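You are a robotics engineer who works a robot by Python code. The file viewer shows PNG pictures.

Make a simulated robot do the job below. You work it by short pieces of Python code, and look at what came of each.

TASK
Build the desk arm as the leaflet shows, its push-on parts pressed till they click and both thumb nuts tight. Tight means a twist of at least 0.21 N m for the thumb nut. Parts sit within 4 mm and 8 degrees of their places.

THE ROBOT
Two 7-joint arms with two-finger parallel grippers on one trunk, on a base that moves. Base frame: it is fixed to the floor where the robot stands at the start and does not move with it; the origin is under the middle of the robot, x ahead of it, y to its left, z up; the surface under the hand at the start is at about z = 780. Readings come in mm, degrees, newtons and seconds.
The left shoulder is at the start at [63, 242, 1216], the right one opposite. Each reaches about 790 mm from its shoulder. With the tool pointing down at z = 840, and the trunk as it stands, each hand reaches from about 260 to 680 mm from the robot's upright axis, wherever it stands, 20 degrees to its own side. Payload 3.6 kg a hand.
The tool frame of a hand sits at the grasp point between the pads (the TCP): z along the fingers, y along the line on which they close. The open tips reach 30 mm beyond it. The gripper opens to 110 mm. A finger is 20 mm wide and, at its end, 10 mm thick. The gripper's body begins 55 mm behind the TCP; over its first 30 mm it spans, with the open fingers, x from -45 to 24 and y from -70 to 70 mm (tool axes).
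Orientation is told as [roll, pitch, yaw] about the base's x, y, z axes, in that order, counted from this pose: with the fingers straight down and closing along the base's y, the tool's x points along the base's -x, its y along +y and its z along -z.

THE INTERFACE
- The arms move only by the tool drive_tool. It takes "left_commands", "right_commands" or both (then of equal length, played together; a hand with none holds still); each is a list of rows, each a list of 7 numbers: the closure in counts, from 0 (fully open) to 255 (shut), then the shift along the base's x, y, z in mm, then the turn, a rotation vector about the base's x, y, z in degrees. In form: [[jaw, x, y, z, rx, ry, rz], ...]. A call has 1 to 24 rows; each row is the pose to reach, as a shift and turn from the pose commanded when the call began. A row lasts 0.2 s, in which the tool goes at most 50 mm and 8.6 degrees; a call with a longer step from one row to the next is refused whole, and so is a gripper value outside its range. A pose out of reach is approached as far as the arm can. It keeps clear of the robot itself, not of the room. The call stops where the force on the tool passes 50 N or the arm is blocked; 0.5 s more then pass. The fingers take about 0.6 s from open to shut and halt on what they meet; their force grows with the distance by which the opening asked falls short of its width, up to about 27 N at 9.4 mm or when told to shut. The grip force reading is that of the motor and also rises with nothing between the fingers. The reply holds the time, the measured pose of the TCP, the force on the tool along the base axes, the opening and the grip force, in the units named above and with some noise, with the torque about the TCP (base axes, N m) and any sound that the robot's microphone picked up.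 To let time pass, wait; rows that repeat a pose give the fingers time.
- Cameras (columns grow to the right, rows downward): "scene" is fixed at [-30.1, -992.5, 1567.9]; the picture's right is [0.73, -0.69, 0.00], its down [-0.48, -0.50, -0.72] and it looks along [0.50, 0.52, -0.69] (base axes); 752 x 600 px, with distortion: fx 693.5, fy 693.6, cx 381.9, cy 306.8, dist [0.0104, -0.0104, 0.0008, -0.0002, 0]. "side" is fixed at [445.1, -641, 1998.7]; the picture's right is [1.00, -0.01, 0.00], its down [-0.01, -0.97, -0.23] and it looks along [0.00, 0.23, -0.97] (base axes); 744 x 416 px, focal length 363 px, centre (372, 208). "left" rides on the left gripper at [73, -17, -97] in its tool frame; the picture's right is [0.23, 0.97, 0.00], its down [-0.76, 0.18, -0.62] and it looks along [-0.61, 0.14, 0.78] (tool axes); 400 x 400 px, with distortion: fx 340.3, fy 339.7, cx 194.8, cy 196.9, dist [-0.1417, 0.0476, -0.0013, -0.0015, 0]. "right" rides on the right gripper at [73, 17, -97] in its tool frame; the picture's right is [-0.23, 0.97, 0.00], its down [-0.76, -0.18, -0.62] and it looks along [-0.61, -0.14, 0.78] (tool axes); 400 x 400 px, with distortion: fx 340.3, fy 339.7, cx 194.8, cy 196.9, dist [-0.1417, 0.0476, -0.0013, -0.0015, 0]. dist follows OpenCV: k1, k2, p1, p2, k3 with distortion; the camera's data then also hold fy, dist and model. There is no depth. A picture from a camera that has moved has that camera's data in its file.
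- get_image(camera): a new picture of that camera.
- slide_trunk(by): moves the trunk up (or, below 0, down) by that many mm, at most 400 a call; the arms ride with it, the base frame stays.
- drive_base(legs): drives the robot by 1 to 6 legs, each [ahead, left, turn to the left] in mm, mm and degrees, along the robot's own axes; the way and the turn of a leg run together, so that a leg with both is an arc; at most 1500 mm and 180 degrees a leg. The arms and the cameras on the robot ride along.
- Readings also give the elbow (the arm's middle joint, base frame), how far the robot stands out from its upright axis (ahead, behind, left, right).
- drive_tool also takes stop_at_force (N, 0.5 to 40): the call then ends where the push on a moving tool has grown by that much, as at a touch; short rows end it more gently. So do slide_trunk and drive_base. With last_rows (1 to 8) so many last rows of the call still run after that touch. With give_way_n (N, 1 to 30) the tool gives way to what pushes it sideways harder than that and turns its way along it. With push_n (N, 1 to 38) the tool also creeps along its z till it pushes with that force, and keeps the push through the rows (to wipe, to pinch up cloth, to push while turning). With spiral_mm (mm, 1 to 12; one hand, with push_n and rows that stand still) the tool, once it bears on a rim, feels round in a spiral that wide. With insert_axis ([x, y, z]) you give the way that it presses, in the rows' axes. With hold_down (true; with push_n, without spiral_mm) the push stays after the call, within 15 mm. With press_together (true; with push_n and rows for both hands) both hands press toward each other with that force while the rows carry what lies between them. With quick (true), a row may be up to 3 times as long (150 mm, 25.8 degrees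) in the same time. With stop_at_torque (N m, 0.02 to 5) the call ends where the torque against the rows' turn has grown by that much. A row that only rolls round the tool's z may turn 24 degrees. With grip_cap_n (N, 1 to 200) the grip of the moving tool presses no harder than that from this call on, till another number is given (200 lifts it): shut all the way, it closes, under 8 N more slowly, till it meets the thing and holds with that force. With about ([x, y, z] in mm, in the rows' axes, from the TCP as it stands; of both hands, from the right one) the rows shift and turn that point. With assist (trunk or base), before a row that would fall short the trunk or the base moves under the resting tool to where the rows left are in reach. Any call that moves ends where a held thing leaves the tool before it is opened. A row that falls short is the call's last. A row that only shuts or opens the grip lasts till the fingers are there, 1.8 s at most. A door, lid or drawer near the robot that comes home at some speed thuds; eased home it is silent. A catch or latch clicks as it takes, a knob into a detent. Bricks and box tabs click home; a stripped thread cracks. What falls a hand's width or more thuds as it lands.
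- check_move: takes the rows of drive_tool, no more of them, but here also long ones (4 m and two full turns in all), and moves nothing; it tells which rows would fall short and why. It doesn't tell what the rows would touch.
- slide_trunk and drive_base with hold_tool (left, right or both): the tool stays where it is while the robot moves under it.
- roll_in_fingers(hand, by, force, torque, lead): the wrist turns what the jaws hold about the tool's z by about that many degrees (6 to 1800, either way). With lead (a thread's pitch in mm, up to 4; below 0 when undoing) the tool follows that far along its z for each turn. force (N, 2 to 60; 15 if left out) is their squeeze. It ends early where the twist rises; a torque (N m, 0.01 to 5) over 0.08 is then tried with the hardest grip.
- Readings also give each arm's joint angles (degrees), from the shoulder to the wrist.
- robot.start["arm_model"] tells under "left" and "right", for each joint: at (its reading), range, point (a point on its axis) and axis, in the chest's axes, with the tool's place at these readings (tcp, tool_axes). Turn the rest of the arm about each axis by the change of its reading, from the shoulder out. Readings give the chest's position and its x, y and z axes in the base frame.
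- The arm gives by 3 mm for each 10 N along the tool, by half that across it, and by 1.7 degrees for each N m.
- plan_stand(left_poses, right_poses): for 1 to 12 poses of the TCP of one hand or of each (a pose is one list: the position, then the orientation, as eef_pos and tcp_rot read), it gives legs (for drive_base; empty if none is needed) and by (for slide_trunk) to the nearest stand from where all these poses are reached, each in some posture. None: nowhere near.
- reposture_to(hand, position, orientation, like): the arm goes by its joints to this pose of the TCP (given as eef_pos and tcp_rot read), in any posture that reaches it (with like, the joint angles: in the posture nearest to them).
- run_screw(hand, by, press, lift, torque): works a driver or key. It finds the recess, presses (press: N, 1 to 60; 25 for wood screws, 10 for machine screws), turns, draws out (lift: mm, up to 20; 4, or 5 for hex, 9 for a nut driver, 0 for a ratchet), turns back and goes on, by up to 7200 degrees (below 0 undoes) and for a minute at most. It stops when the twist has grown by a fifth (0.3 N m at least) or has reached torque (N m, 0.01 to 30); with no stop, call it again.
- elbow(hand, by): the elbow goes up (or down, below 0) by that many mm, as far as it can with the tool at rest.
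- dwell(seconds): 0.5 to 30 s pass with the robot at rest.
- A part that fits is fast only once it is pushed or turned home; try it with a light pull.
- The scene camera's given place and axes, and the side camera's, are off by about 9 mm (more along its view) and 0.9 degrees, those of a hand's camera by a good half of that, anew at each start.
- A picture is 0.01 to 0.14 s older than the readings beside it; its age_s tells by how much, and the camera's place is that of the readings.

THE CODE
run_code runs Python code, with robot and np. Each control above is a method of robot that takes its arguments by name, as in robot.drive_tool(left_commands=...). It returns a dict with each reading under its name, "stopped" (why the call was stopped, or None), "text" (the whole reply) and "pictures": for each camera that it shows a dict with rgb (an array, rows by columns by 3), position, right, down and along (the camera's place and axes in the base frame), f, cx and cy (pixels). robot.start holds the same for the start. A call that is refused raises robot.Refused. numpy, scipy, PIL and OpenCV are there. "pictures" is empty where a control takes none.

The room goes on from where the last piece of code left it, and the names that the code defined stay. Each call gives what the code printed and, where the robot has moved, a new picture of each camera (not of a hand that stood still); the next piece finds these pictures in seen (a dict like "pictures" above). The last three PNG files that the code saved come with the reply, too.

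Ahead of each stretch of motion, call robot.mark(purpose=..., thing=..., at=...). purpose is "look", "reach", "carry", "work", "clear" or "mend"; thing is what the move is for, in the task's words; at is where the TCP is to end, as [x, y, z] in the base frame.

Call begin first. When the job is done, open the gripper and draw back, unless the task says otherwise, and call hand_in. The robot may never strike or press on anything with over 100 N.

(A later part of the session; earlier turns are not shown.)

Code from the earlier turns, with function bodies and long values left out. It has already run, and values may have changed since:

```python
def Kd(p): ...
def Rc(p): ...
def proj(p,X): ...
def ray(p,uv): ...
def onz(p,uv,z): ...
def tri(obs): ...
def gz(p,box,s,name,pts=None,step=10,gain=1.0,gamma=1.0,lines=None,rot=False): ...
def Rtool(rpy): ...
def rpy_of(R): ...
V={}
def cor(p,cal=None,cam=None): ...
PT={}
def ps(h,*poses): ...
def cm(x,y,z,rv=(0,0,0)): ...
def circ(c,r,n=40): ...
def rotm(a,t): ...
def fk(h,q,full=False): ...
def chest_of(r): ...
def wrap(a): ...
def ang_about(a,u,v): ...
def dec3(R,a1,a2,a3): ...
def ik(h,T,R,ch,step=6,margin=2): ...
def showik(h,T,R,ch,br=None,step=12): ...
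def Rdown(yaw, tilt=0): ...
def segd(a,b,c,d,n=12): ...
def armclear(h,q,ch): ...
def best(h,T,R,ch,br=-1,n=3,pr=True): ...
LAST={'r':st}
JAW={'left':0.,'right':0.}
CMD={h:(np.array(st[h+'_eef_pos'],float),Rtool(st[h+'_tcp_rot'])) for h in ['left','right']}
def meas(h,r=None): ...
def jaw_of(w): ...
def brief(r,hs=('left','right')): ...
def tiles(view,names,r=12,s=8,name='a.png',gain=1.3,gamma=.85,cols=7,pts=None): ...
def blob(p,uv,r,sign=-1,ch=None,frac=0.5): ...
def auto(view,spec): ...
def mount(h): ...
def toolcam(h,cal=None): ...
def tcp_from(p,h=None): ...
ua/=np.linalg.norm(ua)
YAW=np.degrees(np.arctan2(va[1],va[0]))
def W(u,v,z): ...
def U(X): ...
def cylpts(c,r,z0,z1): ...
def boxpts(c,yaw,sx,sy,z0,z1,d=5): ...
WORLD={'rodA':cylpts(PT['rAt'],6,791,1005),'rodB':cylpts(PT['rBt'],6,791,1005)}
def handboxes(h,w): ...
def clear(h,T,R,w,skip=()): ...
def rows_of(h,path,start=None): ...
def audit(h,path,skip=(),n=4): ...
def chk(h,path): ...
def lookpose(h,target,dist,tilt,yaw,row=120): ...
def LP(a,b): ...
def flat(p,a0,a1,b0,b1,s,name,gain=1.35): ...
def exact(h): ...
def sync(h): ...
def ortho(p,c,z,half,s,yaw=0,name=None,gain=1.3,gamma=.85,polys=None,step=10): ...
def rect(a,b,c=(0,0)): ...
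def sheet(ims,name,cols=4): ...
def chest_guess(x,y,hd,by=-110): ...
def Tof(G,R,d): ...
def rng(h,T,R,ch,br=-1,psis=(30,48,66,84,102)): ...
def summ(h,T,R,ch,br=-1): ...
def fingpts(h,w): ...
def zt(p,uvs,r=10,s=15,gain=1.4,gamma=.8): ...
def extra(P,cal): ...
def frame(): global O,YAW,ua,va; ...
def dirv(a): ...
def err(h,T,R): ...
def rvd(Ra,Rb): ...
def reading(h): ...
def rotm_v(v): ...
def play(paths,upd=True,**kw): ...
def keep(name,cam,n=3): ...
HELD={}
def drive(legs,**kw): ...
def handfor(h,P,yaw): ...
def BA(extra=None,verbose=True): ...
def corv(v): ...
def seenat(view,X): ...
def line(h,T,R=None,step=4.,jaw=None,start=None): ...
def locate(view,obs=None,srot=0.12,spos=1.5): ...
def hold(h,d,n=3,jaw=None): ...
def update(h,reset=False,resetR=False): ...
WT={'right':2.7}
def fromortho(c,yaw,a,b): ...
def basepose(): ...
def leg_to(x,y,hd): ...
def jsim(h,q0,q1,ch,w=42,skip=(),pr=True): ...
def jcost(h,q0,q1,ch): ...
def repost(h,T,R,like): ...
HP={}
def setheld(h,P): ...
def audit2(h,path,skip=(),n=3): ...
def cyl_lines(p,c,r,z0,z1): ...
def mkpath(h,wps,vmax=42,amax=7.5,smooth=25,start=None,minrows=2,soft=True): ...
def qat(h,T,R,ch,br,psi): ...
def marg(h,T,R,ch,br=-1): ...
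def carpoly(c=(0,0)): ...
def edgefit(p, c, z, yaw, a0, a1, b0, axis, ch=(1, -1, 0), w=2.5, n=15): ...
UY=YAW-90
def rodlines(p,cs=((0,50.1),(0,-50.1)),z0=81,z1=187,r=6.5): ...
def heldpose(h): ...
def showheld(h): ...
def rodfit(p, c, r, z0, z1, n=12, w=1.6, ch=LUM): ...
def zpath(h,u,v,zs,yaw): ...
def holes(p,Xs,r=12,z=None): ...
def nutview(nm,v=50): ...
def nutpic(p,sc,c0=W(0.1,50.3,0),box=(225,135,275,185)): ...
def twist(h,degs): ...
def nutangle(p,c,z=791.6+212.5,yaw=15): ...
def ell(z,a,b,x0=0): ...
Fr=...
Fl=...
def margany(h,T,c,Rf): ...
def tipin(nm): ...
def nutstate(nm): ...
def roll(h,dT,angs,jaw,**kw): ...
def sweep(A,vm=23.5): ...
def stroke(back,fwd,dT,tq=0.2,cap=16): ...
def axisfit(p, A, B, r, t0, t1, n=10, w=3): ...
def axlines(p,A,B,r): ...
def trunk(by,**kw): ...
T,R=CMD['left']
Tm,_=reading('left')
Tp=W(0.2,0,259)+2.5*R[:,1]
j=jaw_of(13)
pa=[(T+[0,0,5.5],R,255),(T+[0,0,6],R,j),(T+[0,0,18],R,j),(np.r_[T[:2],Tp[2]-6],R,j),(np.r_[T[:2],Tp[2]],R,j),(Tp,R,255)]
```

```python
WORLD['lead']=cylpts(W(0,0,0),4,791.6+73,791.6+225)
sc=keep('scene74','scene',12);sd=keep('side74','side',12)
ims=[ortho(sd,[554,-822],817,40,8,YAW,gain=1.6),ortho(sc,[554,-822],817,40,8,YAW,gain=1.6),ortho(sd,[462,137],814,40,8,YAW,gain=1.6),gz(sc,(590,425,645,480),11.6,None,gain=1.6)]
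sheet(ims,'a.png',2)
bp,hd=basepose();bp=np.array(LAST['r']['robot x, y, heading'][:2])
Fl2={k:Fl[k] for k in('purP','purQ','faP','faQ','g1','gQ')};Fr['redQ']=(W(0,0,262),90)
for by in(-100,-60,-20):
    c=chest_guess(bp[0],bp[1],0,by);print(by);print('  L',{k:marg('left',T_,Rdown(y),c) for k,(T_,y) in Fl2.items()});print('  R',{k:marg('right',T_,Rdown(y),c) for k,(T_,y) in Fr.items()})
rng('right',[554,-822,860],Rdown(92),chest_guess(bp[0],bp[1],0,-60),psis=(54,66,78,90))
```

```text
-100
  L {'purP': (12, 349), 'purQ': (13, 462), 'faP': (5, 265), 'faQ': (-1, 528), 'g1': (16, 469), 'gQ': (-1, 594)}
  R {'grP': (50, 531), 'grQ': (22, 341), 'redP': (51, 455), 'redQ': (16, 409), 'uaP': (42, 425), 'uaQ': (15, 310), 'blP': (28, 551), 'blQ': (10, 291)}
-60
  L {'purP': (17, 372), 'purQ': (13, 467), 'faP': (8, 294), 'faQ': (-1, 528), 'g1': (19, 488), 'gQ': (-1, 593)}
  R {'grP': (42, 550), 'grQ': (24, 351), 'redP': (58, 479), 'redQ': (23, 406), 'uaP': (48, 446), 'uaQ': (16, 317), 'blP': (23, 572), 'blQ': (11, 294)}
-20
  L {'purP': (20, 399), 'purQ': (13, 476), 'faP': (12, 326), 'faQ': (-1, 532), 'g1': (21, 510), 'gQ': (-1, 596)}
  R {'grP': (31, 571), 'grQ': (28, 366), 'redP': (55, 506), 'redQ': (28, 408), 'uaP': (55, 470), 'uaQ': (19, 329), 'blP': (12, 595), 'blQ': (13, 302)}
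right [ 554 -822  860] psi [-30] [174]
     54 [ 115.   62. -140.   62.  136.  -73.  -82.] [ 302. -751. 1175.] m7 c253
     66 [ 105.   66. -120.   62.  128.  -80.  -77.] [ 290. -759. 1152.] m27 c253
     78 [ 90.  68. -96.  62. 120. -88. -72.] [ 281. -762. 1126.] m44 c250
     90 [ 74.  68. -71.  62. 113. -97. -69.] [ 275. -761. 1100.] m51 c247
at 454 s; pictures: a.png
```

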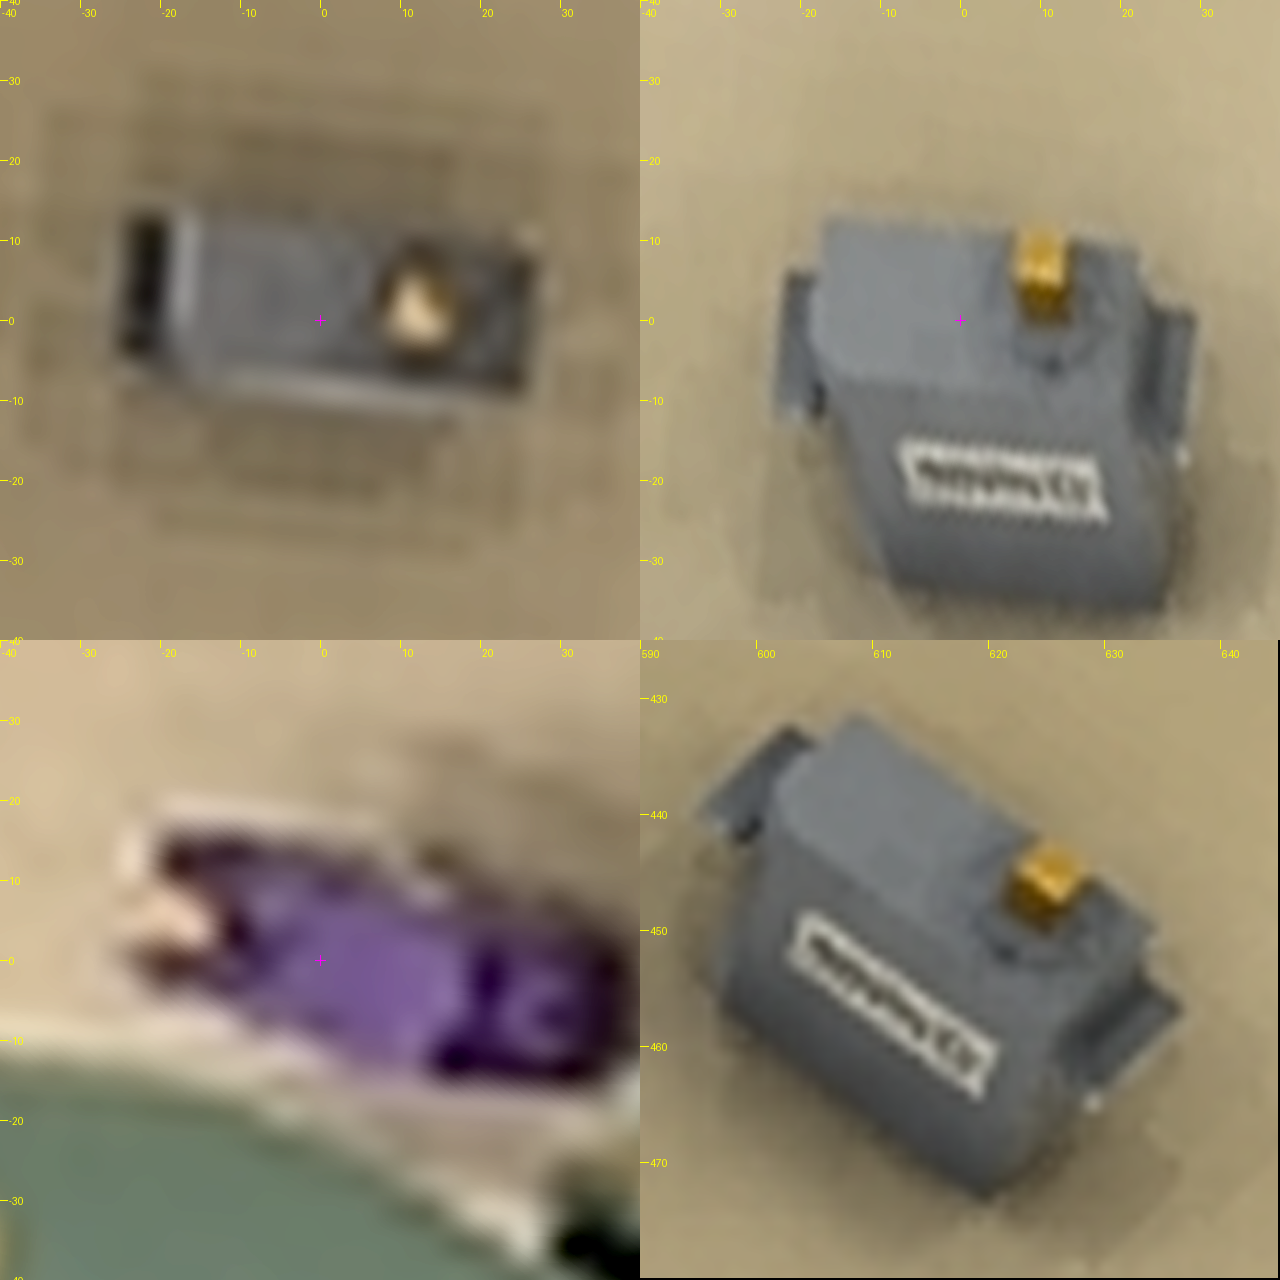

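```python
T,R=CMD['left'];Tpu=np.array([462,137,985.])
pa=mkpath('left',[(T+[0,3,22],None,8),(np.array([440,-20,1055.]),Rdown(278),24),(Tpu,Rdown(252),36)],smooth=16)
audit('left',pa,n=3);chk('left',pa)
Tg=np.array([555.6,-825,968.]);pb=mkpath('right',[(Tg,Rdown(89),38)]);audit('right',pb,n=3);chk('right',pb)
robot.mark(purpose='clear',thing='lead screw',at=[float(x) for x in Tpu])
r=play({'left':pa})
robot.mark(purpose='reach',thing='grey servo',at=[556,-825,828])
r=play({'right':pb});r=trunk(-100)
q=keep('right75','right',6);p=keep('left75','left',6)
Gc=np.array([555.6,-823.4,817.]);sheet([ortho(q,Gc,817,36,10,-1,gain=1.6,polys=[rect(40,20)]),ortho(p,[462,137],814,36,10,162,gain=1.6,polys=[rect(36,18)])],'a.png',2)
```

```text
left 13 rows; clearance [('lead', (5.3, 'tip-1', 0)), ('nutB', (23.7, 'tip1', 0)), ('rodB', (29.1, 'tip1', 0))]
check: every row is in reach
right 11 rows; clearance [('grey', (113.2, 'tip1', 10)), ('table', (157.7, 'tip-1', 10)), ('leaflet', (177.8, 'tip-1', 10))]
check: every row is in reach
left pos [462.9, 136.6, 986.6] rot [0.0, -0.1, -107.9] F [0.0, -0.3, -0.2] Tq [0.01, 0.01, 0.0] w 35.1 g 0.0 
   q [88.8, 73.3, -97.3, 111.4, 111.2, -93.3, -41.2] elb [223.9, 287.3, 1238.0]
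   t 457.3 stopped None chest [91.1, -241.9, 1256.3] {"left joints allow a turn about the tool's z of": [130.0, -210.0]}
   innov left [1.  1.  0.8] [-0.02  0.01  0.1 ] k 0.67
right pos [555.6, -824.1, 970.0] rot [-0.2, -0.2, 88.8] F [-0.2, 0.4, 0.1] Tq [0.0, 0.02, -0.02] w 38.2 g 0.1 
   q [65.6, 58.2, -54.4, 50.0, 106.0, -105.9, -67.8] elb [278.5, -733.9, 1180.5]
   t 459.7 stopped None chest [91.2, -242.0, 1256.3] {"right joints allow a turn about the tool's z of": [240.0, -100.0]}
   innov right [0.2 1.1 1.4] [ 0.23 -0.2  -0.22] k 0.72
left pos [462.0, 137.5, 887.2] rot [0.2, 0.1, -107.8] F [-0.9, 0.1, -0.3] Tq [0.0, -0.02, -0.01] w 35.1 g 0.1 
   q [65.3, 77.2, -66.5, 118.0, 109.9, -101.3, -36.8] elb [224.1, 300.5, 1113.3]
right pos [553.4, -824.8, 871.3] rot [-0.3, -0.1, 88.8] F [0.1, 0.0, 0.4] Tq [-0.02, -0.03, 0.01] w 38.2 g 0.1 
   q [56.4, 61.6, -36.5, 61.2, 103.6, -112.2, -62.2] elb [274.2, -747.2, 1061.4]
   t 461.6 stopped None chest [118.3, -240.6, 1160.2] {}
at 462 s; pictures: scene, right, left, side, a.png
```

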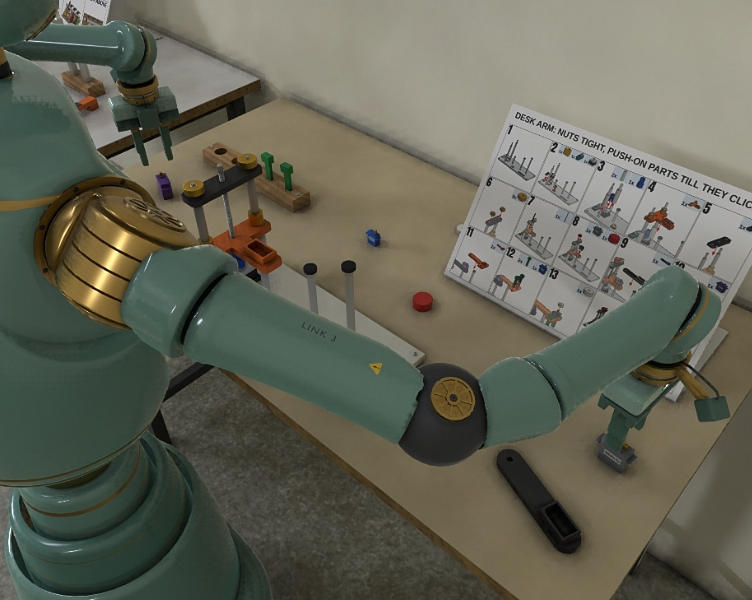

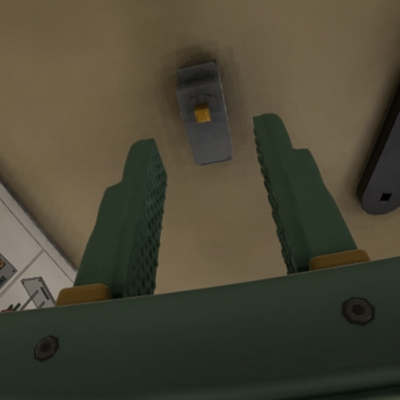

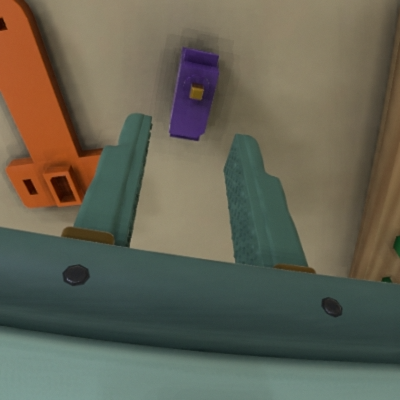

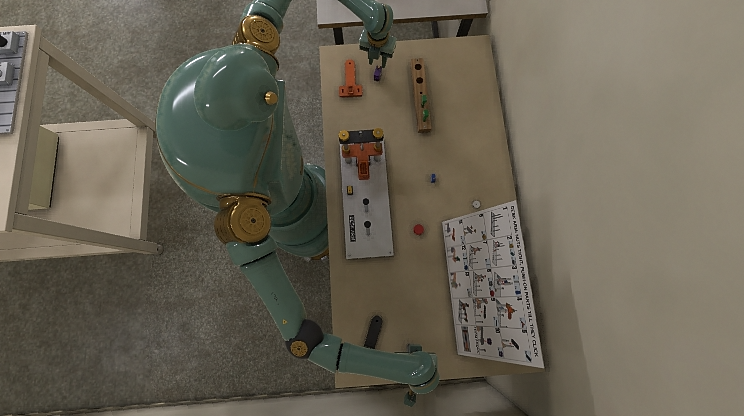

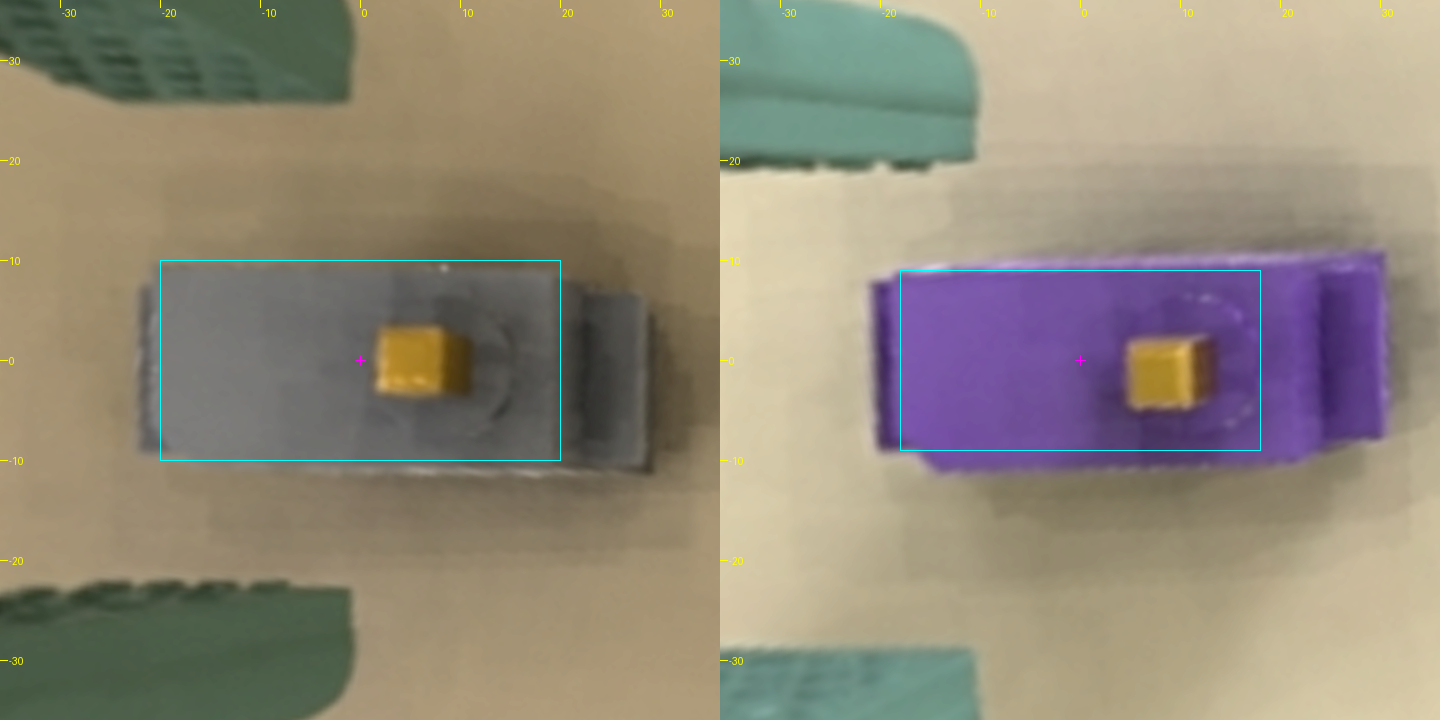

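```python
Gc=fromortho(Gc,-1,-0.6,-0.3);GY=-91.4
Tg=Gc+4*dirv(GY);Tg[2]=826.5;Rg=Rdown(GY+180)
pa=mkpath('right',[(Tg,Rg,32)],vmax=24)
r=play({'right':pa+[(Tg,Rg,255)]});q=keep('right76','right',6)
ortho(q,Gc,818,36,12,GY+90,'a.png',gain=1.8,polys=[rect(40,20),rect(6.5,6.5,(10,0))],step=5)
```

```text
right pos [553.9, -825.9, 823.7] rot [0.2, -0.1, 88.8] F [-0.5, -0.2, -0.2] Tq [-0.02, -0.01, -0.01] w 19.2 g 27.5 
   q [53.6, 58.3, -36.5, 56.2, 98.3, -105.2, -67.8] elb [281.5, -736.5, 1043.0]
   t 463.4 stopped None chest [118.8, -241.7, 1160.1] {"right joints allow a turn about the tool's z of": [240.0, -100.0]}
   innov right [-1.   0.7 -1.7] [0.01 0.21 0.11] k 0.72
at 463 s; pictures: scene, right, side, a.png
```

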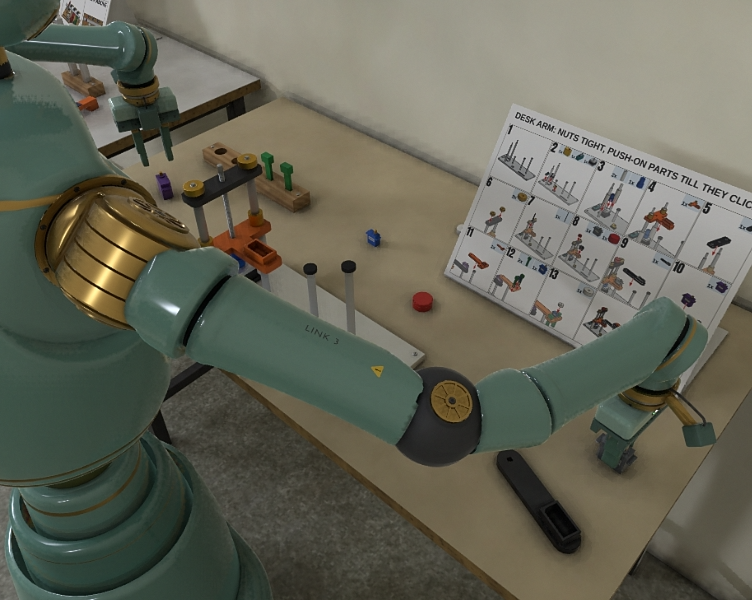

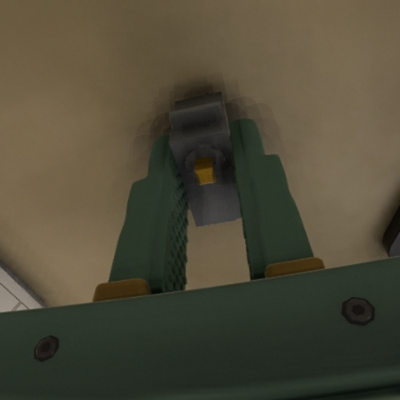

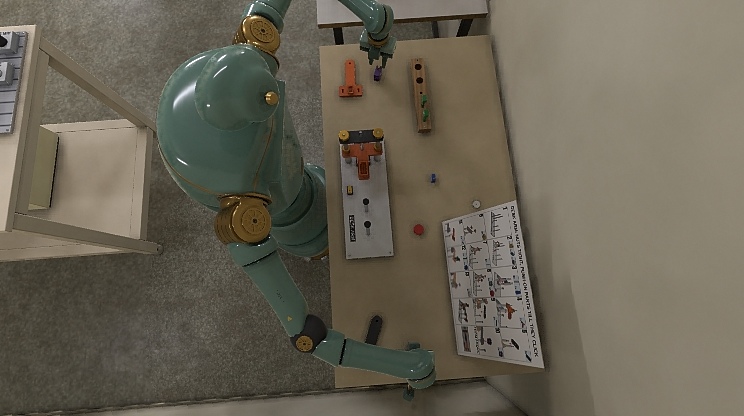

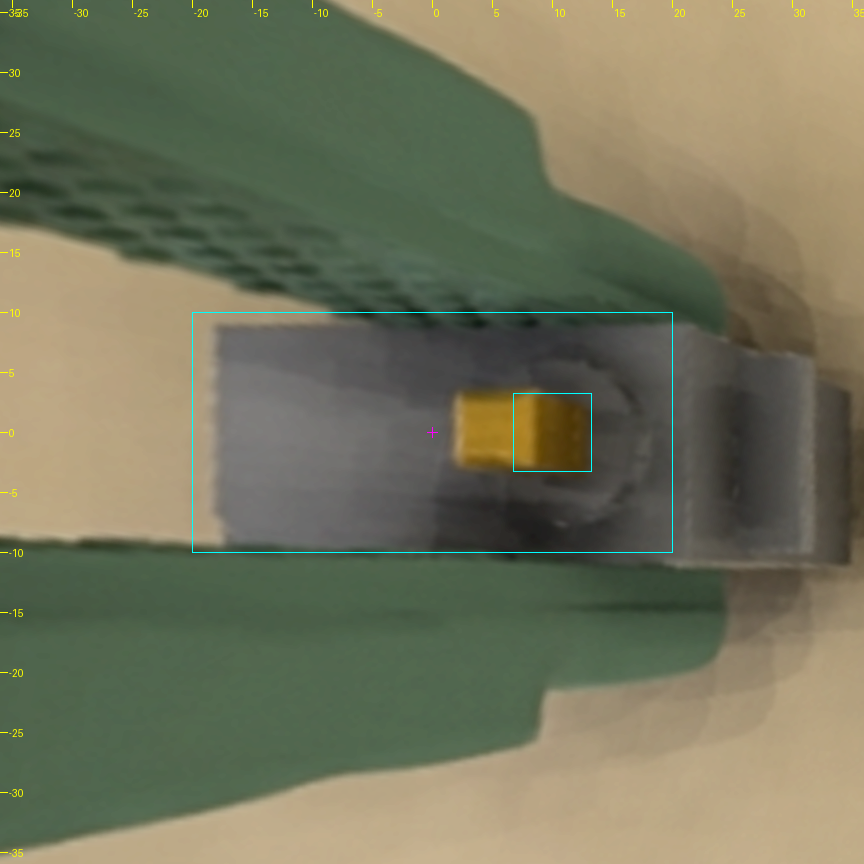

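```python
T,R=CMD['right'];P=fromortho(Gc,GY+90,0.45,-0.55);P[2]=780.4;Rp=rotm([0,0,1],np.radians(GY+0.1))
HELD['right']={'R':R.T@Rp,'p':R.T@(P-T)};print(HELD['right']['p'].round(2))
SRV=np.vstack([boxpts((0,0),0,40,20,0,36),boxpts((0,0),0,52,18,26,29),cylpts((10,0),4,36,46)]);setheld('right',SRV);WORLD.pop('grey')
Th,Rh=handfor('right',W(68,0,108),UY)
pa=mkpath('right',[(T+[0,4,50],None,None),(np.array([545,-470,960.]),Rh,None),(Th+[95,-25,35],Rh,None),(Th+[4,-6,22],Rh,None),(Th,Rh,None)],smooth=20)
audit2('right',pa,n=5);chk('right',pa);print(clear('right',*handfor('right',W(68,0,91),UY),20)[:5])
```

```text
[-3.09 -0.29 44.84]
right 22 rows; clearance [('top', (12.5, 'bump', 21)), ('nutB', (17.9, 'bump', 20)), ('nutA', (18.4, 'bump', 21)), ('carr', (18.5, 'tip-1', 21))]
   held [('carr', (3.8, 21)), ('p1', (29.9, 21)), ('lead', (38.0, 21)), ('top', (45.2, 17)), ('rodB', (50.2, 17))]
check: every row is in reach
[(np.float64(1.5099132252594067), 'tip-1', 'carr'), (np.float64(1.5767955627168888), 'tip1', 'carr'), (np.float64(8.087000453030264), 'bump', 'top'), (np.float64(17.925817933965444), 'bump', 'nutB'), (np.float64(18.411722547678778), 'bump', 'nutA')]
at 463 s; pictures: scene, side
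```

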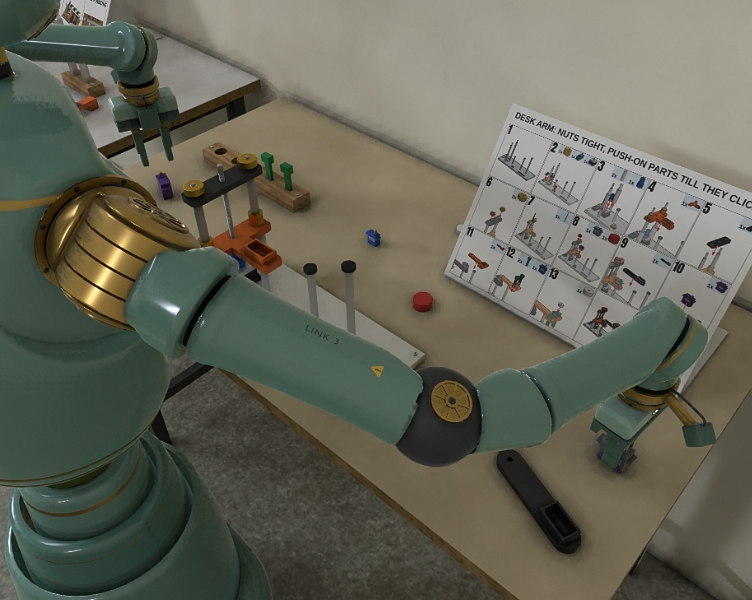

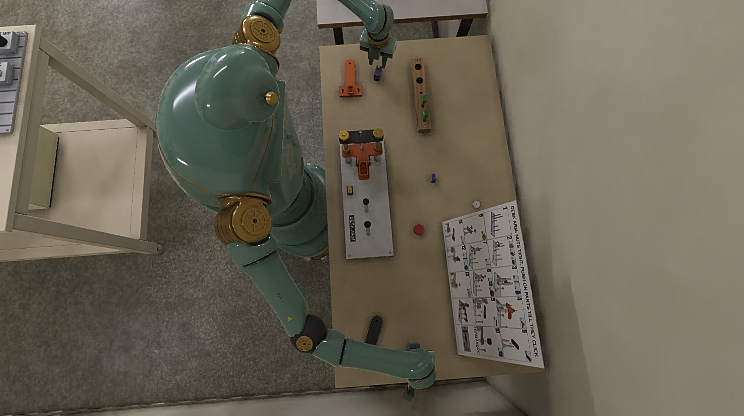

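```python
robot.mark(purpose='carry',thing='grey servo',at=[float(x) for x in handfor('right',W(68,0,92.4),UY)[0].round()])
WT['right']=0.5
r=play({'right':pa});showheld('right');q=keep('right77','right',6);P,Rp=heldpose('right')
a=ortho(q,W(68,0,0),791.6+104,36,11,YAW,gain=1.7,polys=[rect(41,20.6),rect(48,27.4)],step=5)
b=ortho(q,W(68,0,0),P[2],36,11,YAW,gain=1.7,polys=[rect(40,20,U(P)[:2]-[68,0])],step=5)
sheet([a,b],'a.png',2)
```

```text
right pos [414.9, -261.6, 942.4] rot [0.1, -0.2, 94.2] F [-0.4, 0.2, 0.4] Tq [-0.03, -0.01, -0.02] w 19.2 g 27.2 
   q [86.0, 17.0, -80.9, 119.5, 124.7, -125.3, 50.6] elb [436.7, -545.5, 1085.1]
   t 468.1 stopped None chest [119.0, -240.9, 1157.5] {"right joints allow a turn about the tool's z of": [200.0, -240.0]}
   innov right [ 1.7  0.1 -1.7] [0.2  0.01 0.02] k 0.63
held at [ 67.9    1.06 106.95] yaw err 0.01 tilt(u,v) deg [ 0.11 -0.  ]
at 468 s; pictures: scene, right, side, a.png
```

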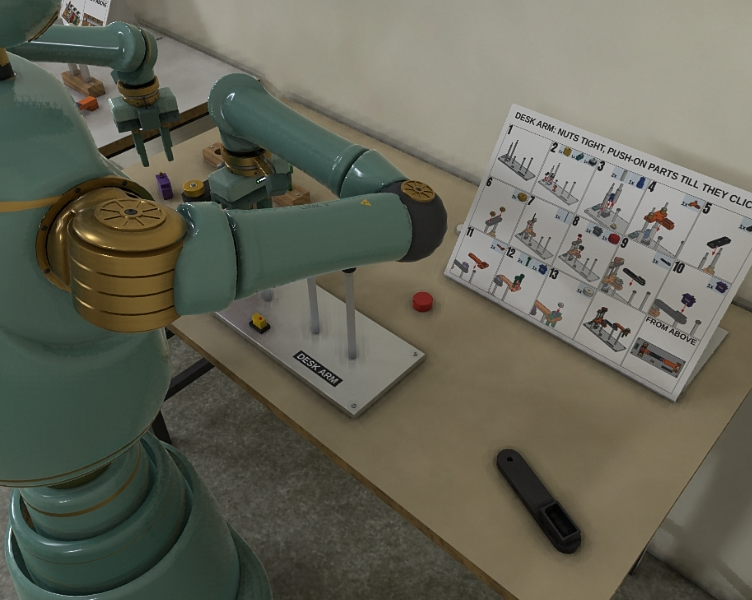

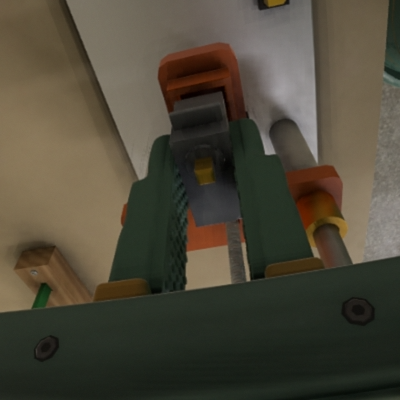

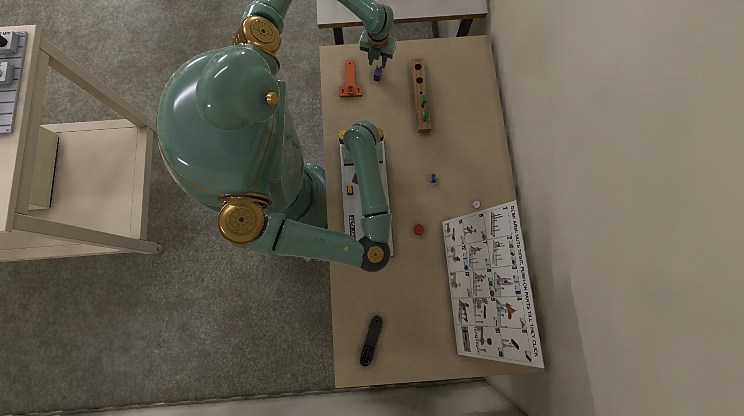

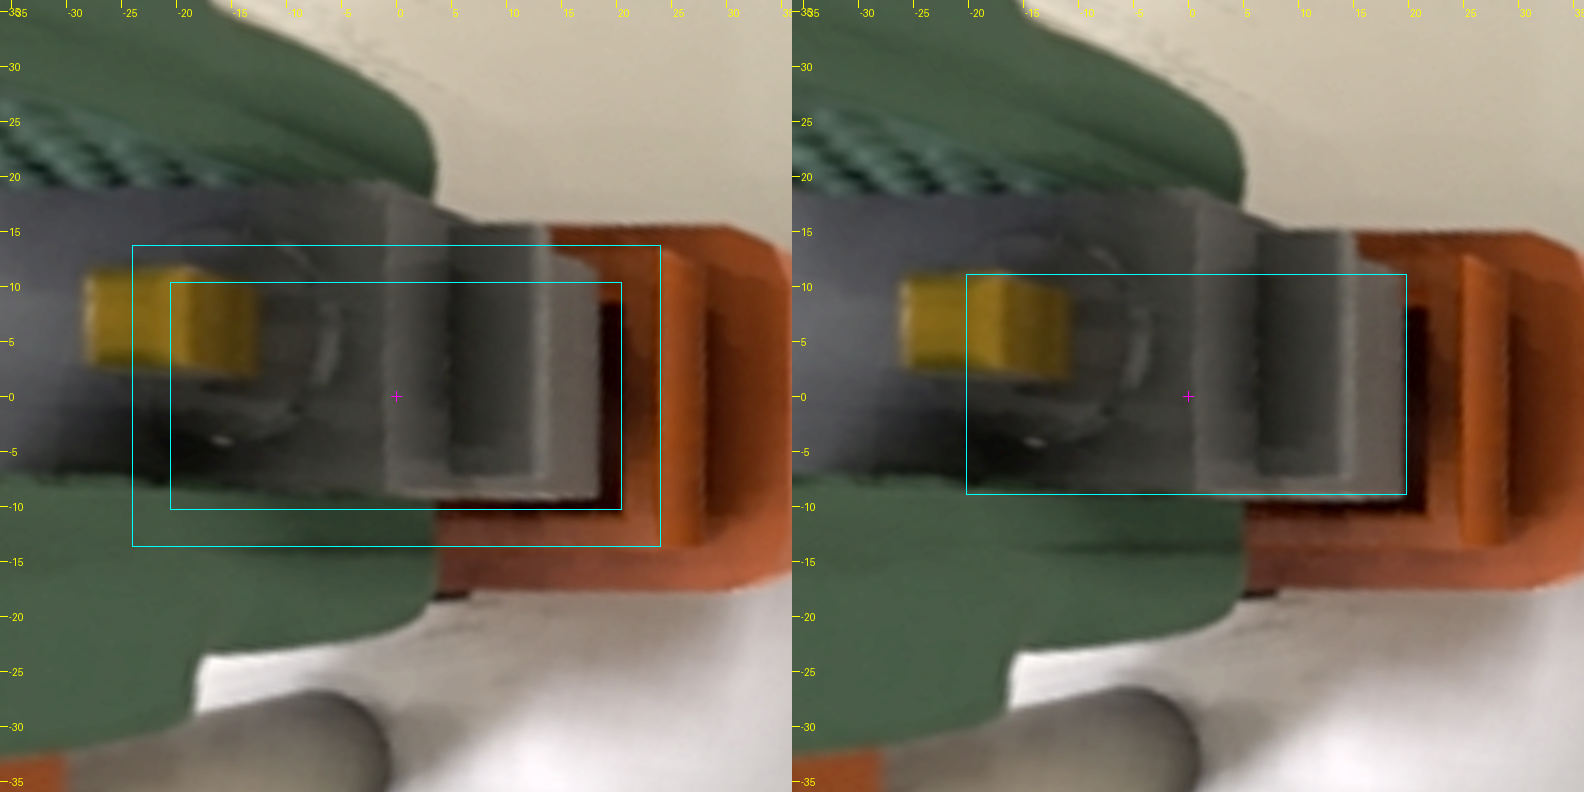

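```python
pa=zpath('right',68.2,-0.15,[106.5,105.3,104,102.6,101,99,97,95,93.5,92,90.5,89],UY)
r=play({'right':pa},stop_at_force=5);showheld('right')
```

```text
right pos [414.6, -261.4, 928.5] rot [0.2, 0.0, 94.0] F [-0.1, 0.4, -1.9] Tq [-0.06, -0.01, 0.01] w 19.2 g 27.6 
   q [84.0, 17.2, -81.8, 119.2, 121.9, -124.7, 49.6] elb [435.5, -546.7, 1073.1]
   t 471.1 stopped stopped in row 12 (right hand): the force on the tool changed by as much as was asked; the commanded pose now lies on the row's line, as far along as the tool got chest [119.0, -240.9, 1157.5] {"right joints allow a turn about the tool's z of": [200.0, -240.0], 'heard': 'snap', 'stopped in row 12 (right hand)': "the force on the tool changed by as much as was asked; the commanded pose now lies on the row's line, as far along as the tool got"}
   innov right [ 1.7 -0.3  2.7] [-0.08  0.07 -0.09] k 1.00
held at [68.69  1.52 91.71] yaw err -0.04 tilt(u,v) deg [-0.04  0.04]
at 471 s; pictures: scene, right, side
```

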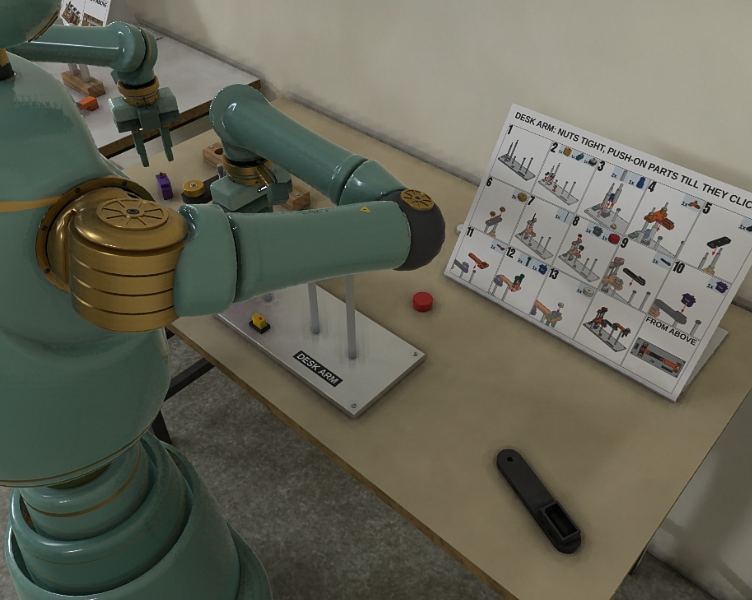

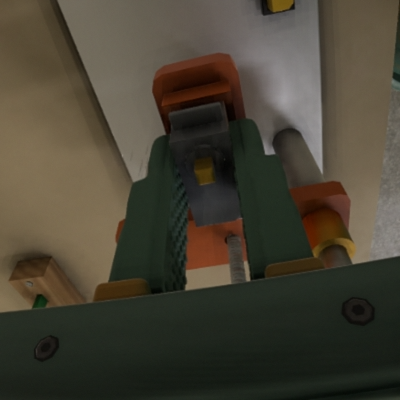

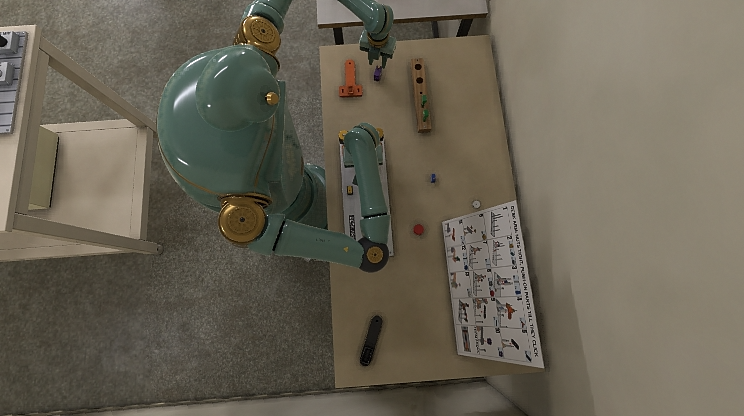

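```python
Rp=rotm([0,0,1],np.radians(UY));WORLD['grey']=SRV@Rp.T+W(68,0,92.4);HELD.pop('right');HP.pop('right');WT['right']=0
T,R=CMD['right'];Tr=np.r_[PT['red'][:2],813.];Rr=Rdown(94)
p1=[(T,R,jaw_of(34))];JAW['right']=jaw_of(34)
pB=mkpath('right',[(T+3*ua+[0,0,46],None,None),(np.array([520,-310,970.]),Rr,40),(Tr+[-4,8,70],Rr,46),(Tr+[0,0,40],Rr,46)],smooth=14)
JAW['right']=255;audit('right',p1+pB,n=6);chk('right',p1+pB)
robot.mark(purpose='clear',thing='grey servo',at=[float(x) for x in pB[1][0].round()])
r=play({'right':p1+pB[:2]},upd=False)
robot.mark(purpose='reach',thing='red knob',at=[float(x) for x in Tr.round()])
r=play({'right':pB[2:]});q=keep('right78','right',6);sc=keep('scene78','scene',8)
a=ortho(q,PT['red'],796,26,14,YAW,gain=1.7,polys=[circ((0,0,0),16)[:,:2]],step=5);b=gz(sc,(190,190,310,300),6.5,None,gain=1.5,step=0)
sheet([a,b],'a.png',2)
```

```text
right 14 rows; clearance [('carr', (2.9, 'tip1', 0)), ('grey', (5.6, 'tip1', 0)), ('top', (8.7, 'bump', 0)), ('nutB', (17.4, 'bump', 0)), ('nutA', (20.0, 'bump', 0)), ('lead', (22.7, 'bump', 0))]
check: every row is in reach
right pos [420.6, -266.5, 968.4] rot [0.3, 0.0, 94.0] F [0.5, -0.4, -0.5] Tq [-0.01, -0.04, 0.01] w 34.0 g 0.0 
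   q [90.7, 17.9, -80.5, 119.0, 129.0, -124.4, 49.5] elb [443.7, -552.1, 1108.2]
   t 472.5 stopped None chest [119.0, -240.9, 1157.5] {"right joints allow a turn about the tool's z of": [190.0, -250.0]}
right pos [593.6, -440.1, 854.5] rot [0.0, 0.2, 94.1] F [-0.2, 1.2, 0.5] Tq [0.0, -0.02, 0.0] w 45.0 g 0.1 
   q [66.2, 32.6, -59.3, 89.2, 104.1, -123.3, -4.7] elb [377.7, -629.5, 1014.0]
   t 475.1 stopped None chest [119.2, -241.0, 1157.0] {"right joints allow a turn about the tool's z of": [180.0, -170.0]}
   innov right [ 0.9 -0.   1.7] [-0.18 -0.04  0.08] k 0.67
at 475 s; pictures: scene, right, side, a.png
```

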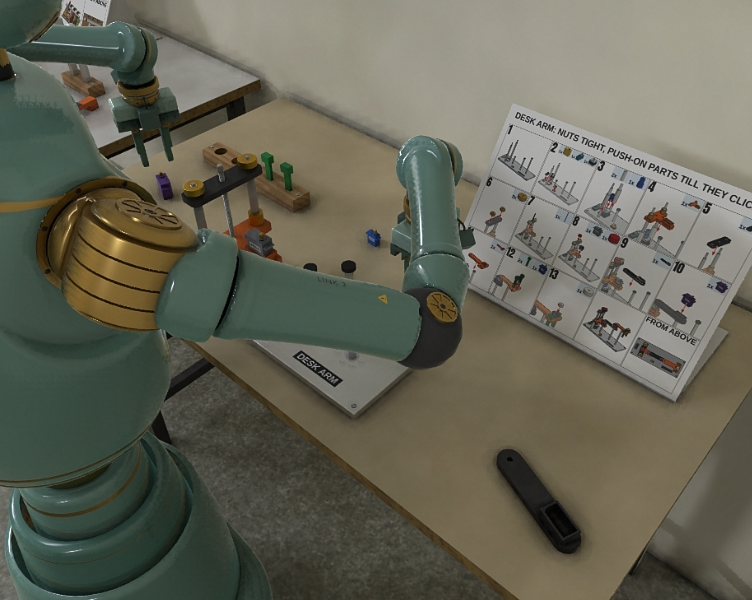

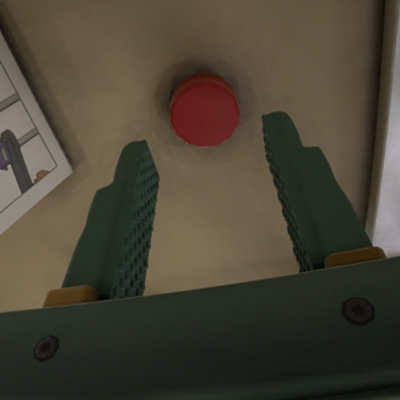

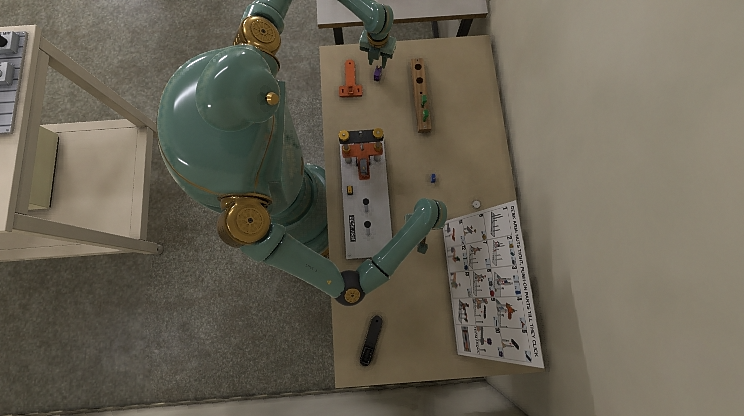

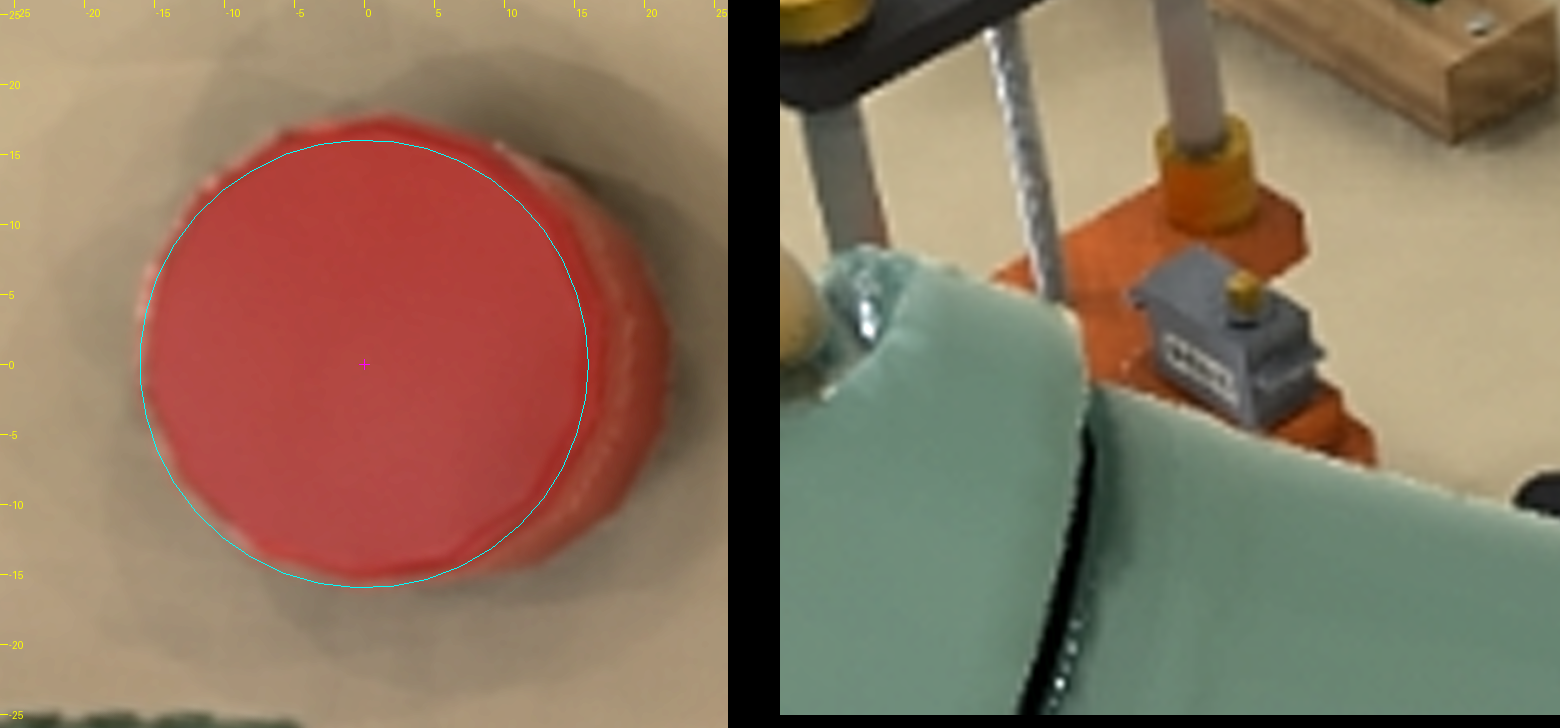

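```python
cK=fromortho(PT['red'],YAW,0.6,1.2);Tr=np.r_[cK[:2],813.]
pa=mkpath('right',[(Tr,Rr,42)],vmax=22)
r=play({'right':pa+[(Tr,Rr,255)]});q=keep('right79','right',6)
sheet([ortho(q,cK,z,26,14,YAW,gain=1.9,polys=[circ((0,0,0),16.3)[:,:2]],step=5) for z in(796.3,780.4)],'a.png',2);print(CMD['right'][0]-cK)
```

```text
right pos [592.8, -438.2, 812.9] rot [0.2, 0.1, 94.2] F [0.1, -0.3, 0.2] Tq [-0.02, 0.04, -0.01] w 32.4 g 26.6 
   q [61.7, 31.0, -58.7, 85.8, 96.6, -117.6, -10.5] elb [368.3, -623.3, 995.4]
   t 477.3 stopped None chest [119.2, -240.9, 1157.0] {"right joints allow a turn about the tool's z of": [180.0, -160.0]}
   innov right [-2.1  1.4 -0.4] [-0.18  0.17  0.14] k 0.62
[ -1.33   0.9  812.76]
at 477 s; pictures: scene, right, side, a.png
```

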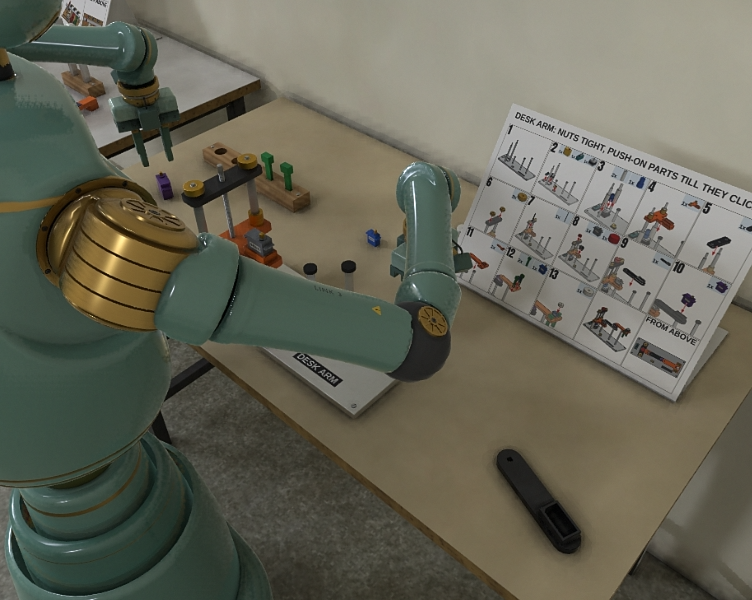

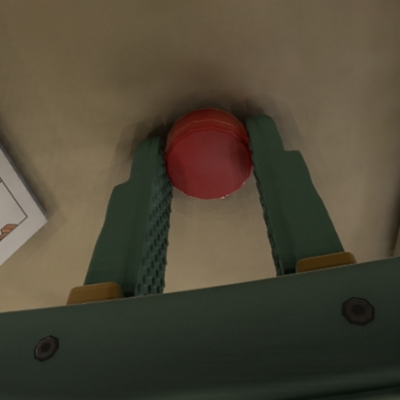

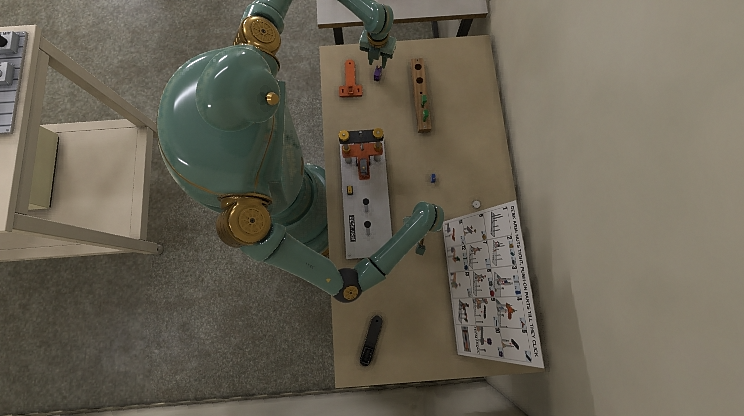

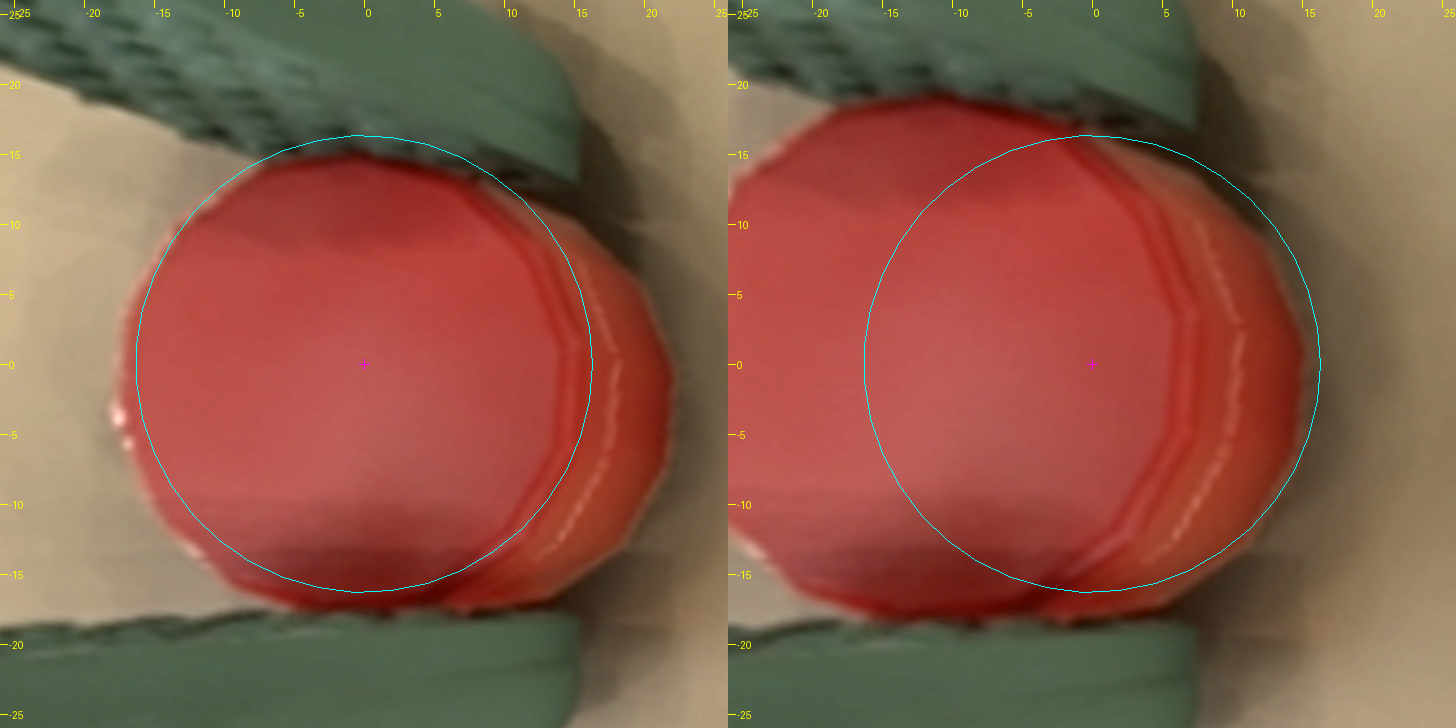

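```python
T,R=CMD['right'];P=fromortho(cK,YAW,-1.0,-1.33);P[2]=780.4;Rp=rotm([0,0,1],np.radians(UY))
HELD['right']={'R':R.T@Rp,'p':R.T@(P-T)};print(HELD['right']['p'].round(2));KN=cylpts((0,0),16.5,0,16);setheld('right',KN);WORLD.pop('red')
Th,Rh=handfor('right',W(0,0.2,225+4),UY)
pa=mkpath('right',[(T+[0,4,50],None,None),(np.array([560,-375,1010.]),Rh,None),(Th+[22,-45,16],Rh,None),(Th+[0,0,9],Rh,None),(Th,Rh,None)],smooth=18)
audit2('right',pa,n=4);chk('right',pa)
robot.mark(purpose='carry',thing='red knob',at=[float(x) for x in (Th-[0,0,16]).round()])
r=play({'right':pa});showheld('right');q=keep('right80','right',6);P,Rp=heldpose('right');sc=keep('scene80','scene',8)
a=ortho(q,W(0,0,0),791.6+198.3,70,5.5,YAW,gain=1.9,polys=[rect(36,132)]);b=ortho(q,W(0,0,0),791.6+216,70,5.5,YAW,gain=1.9,polys=[circ((0,s*50,0),3)[:,:2] for s in(1,-1)])
sheet([a,b],'a.png',2)
```

```text
[-0.05  0.01 32.36]
right 16 rows; clearance [('lead', (6.4, 'tip1', 15)), ('table', (10.3, 'tip-1', 0)), ('nutB', (30.9, 'tip-1', 15)), ('nutA', (31.3, 'tip1', 15))]
   held [('lead', (10.4, 13)), ('nutB', (24.4, 15)), ('nutA', (24.7, 15)), ('rodB', (30.1, 15))]
check: every row is in reach
right pos [407.3, -189.5, 1053.5] rot [0.1, 0.1, 94.2] F [0.4, -0.5, 0.5] Tq [-0.03, 0.0, -0.01] w 32.4 g 26.6 
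   q [106.4, 3.3, -79.3, 106.2, 141.8, -122.6, 52.5] elb [451.6, -474.9, 1192.8]
   t 480.9 stopped None chest [118.9, -240.9, 1158.0] {"right joints allow a turn about the tool's z of": [170.0, -250.0]}
   innov right [-1.3  0.9  0.1] [-0.12  0.04  0.11] k 0.62
held at [ -0.58  -0.56 229.06] yaw err 0.06 tilt(u,v) deg [-0.06  0.03]
at 481 s; pictures: scene, right, side, a.png
```

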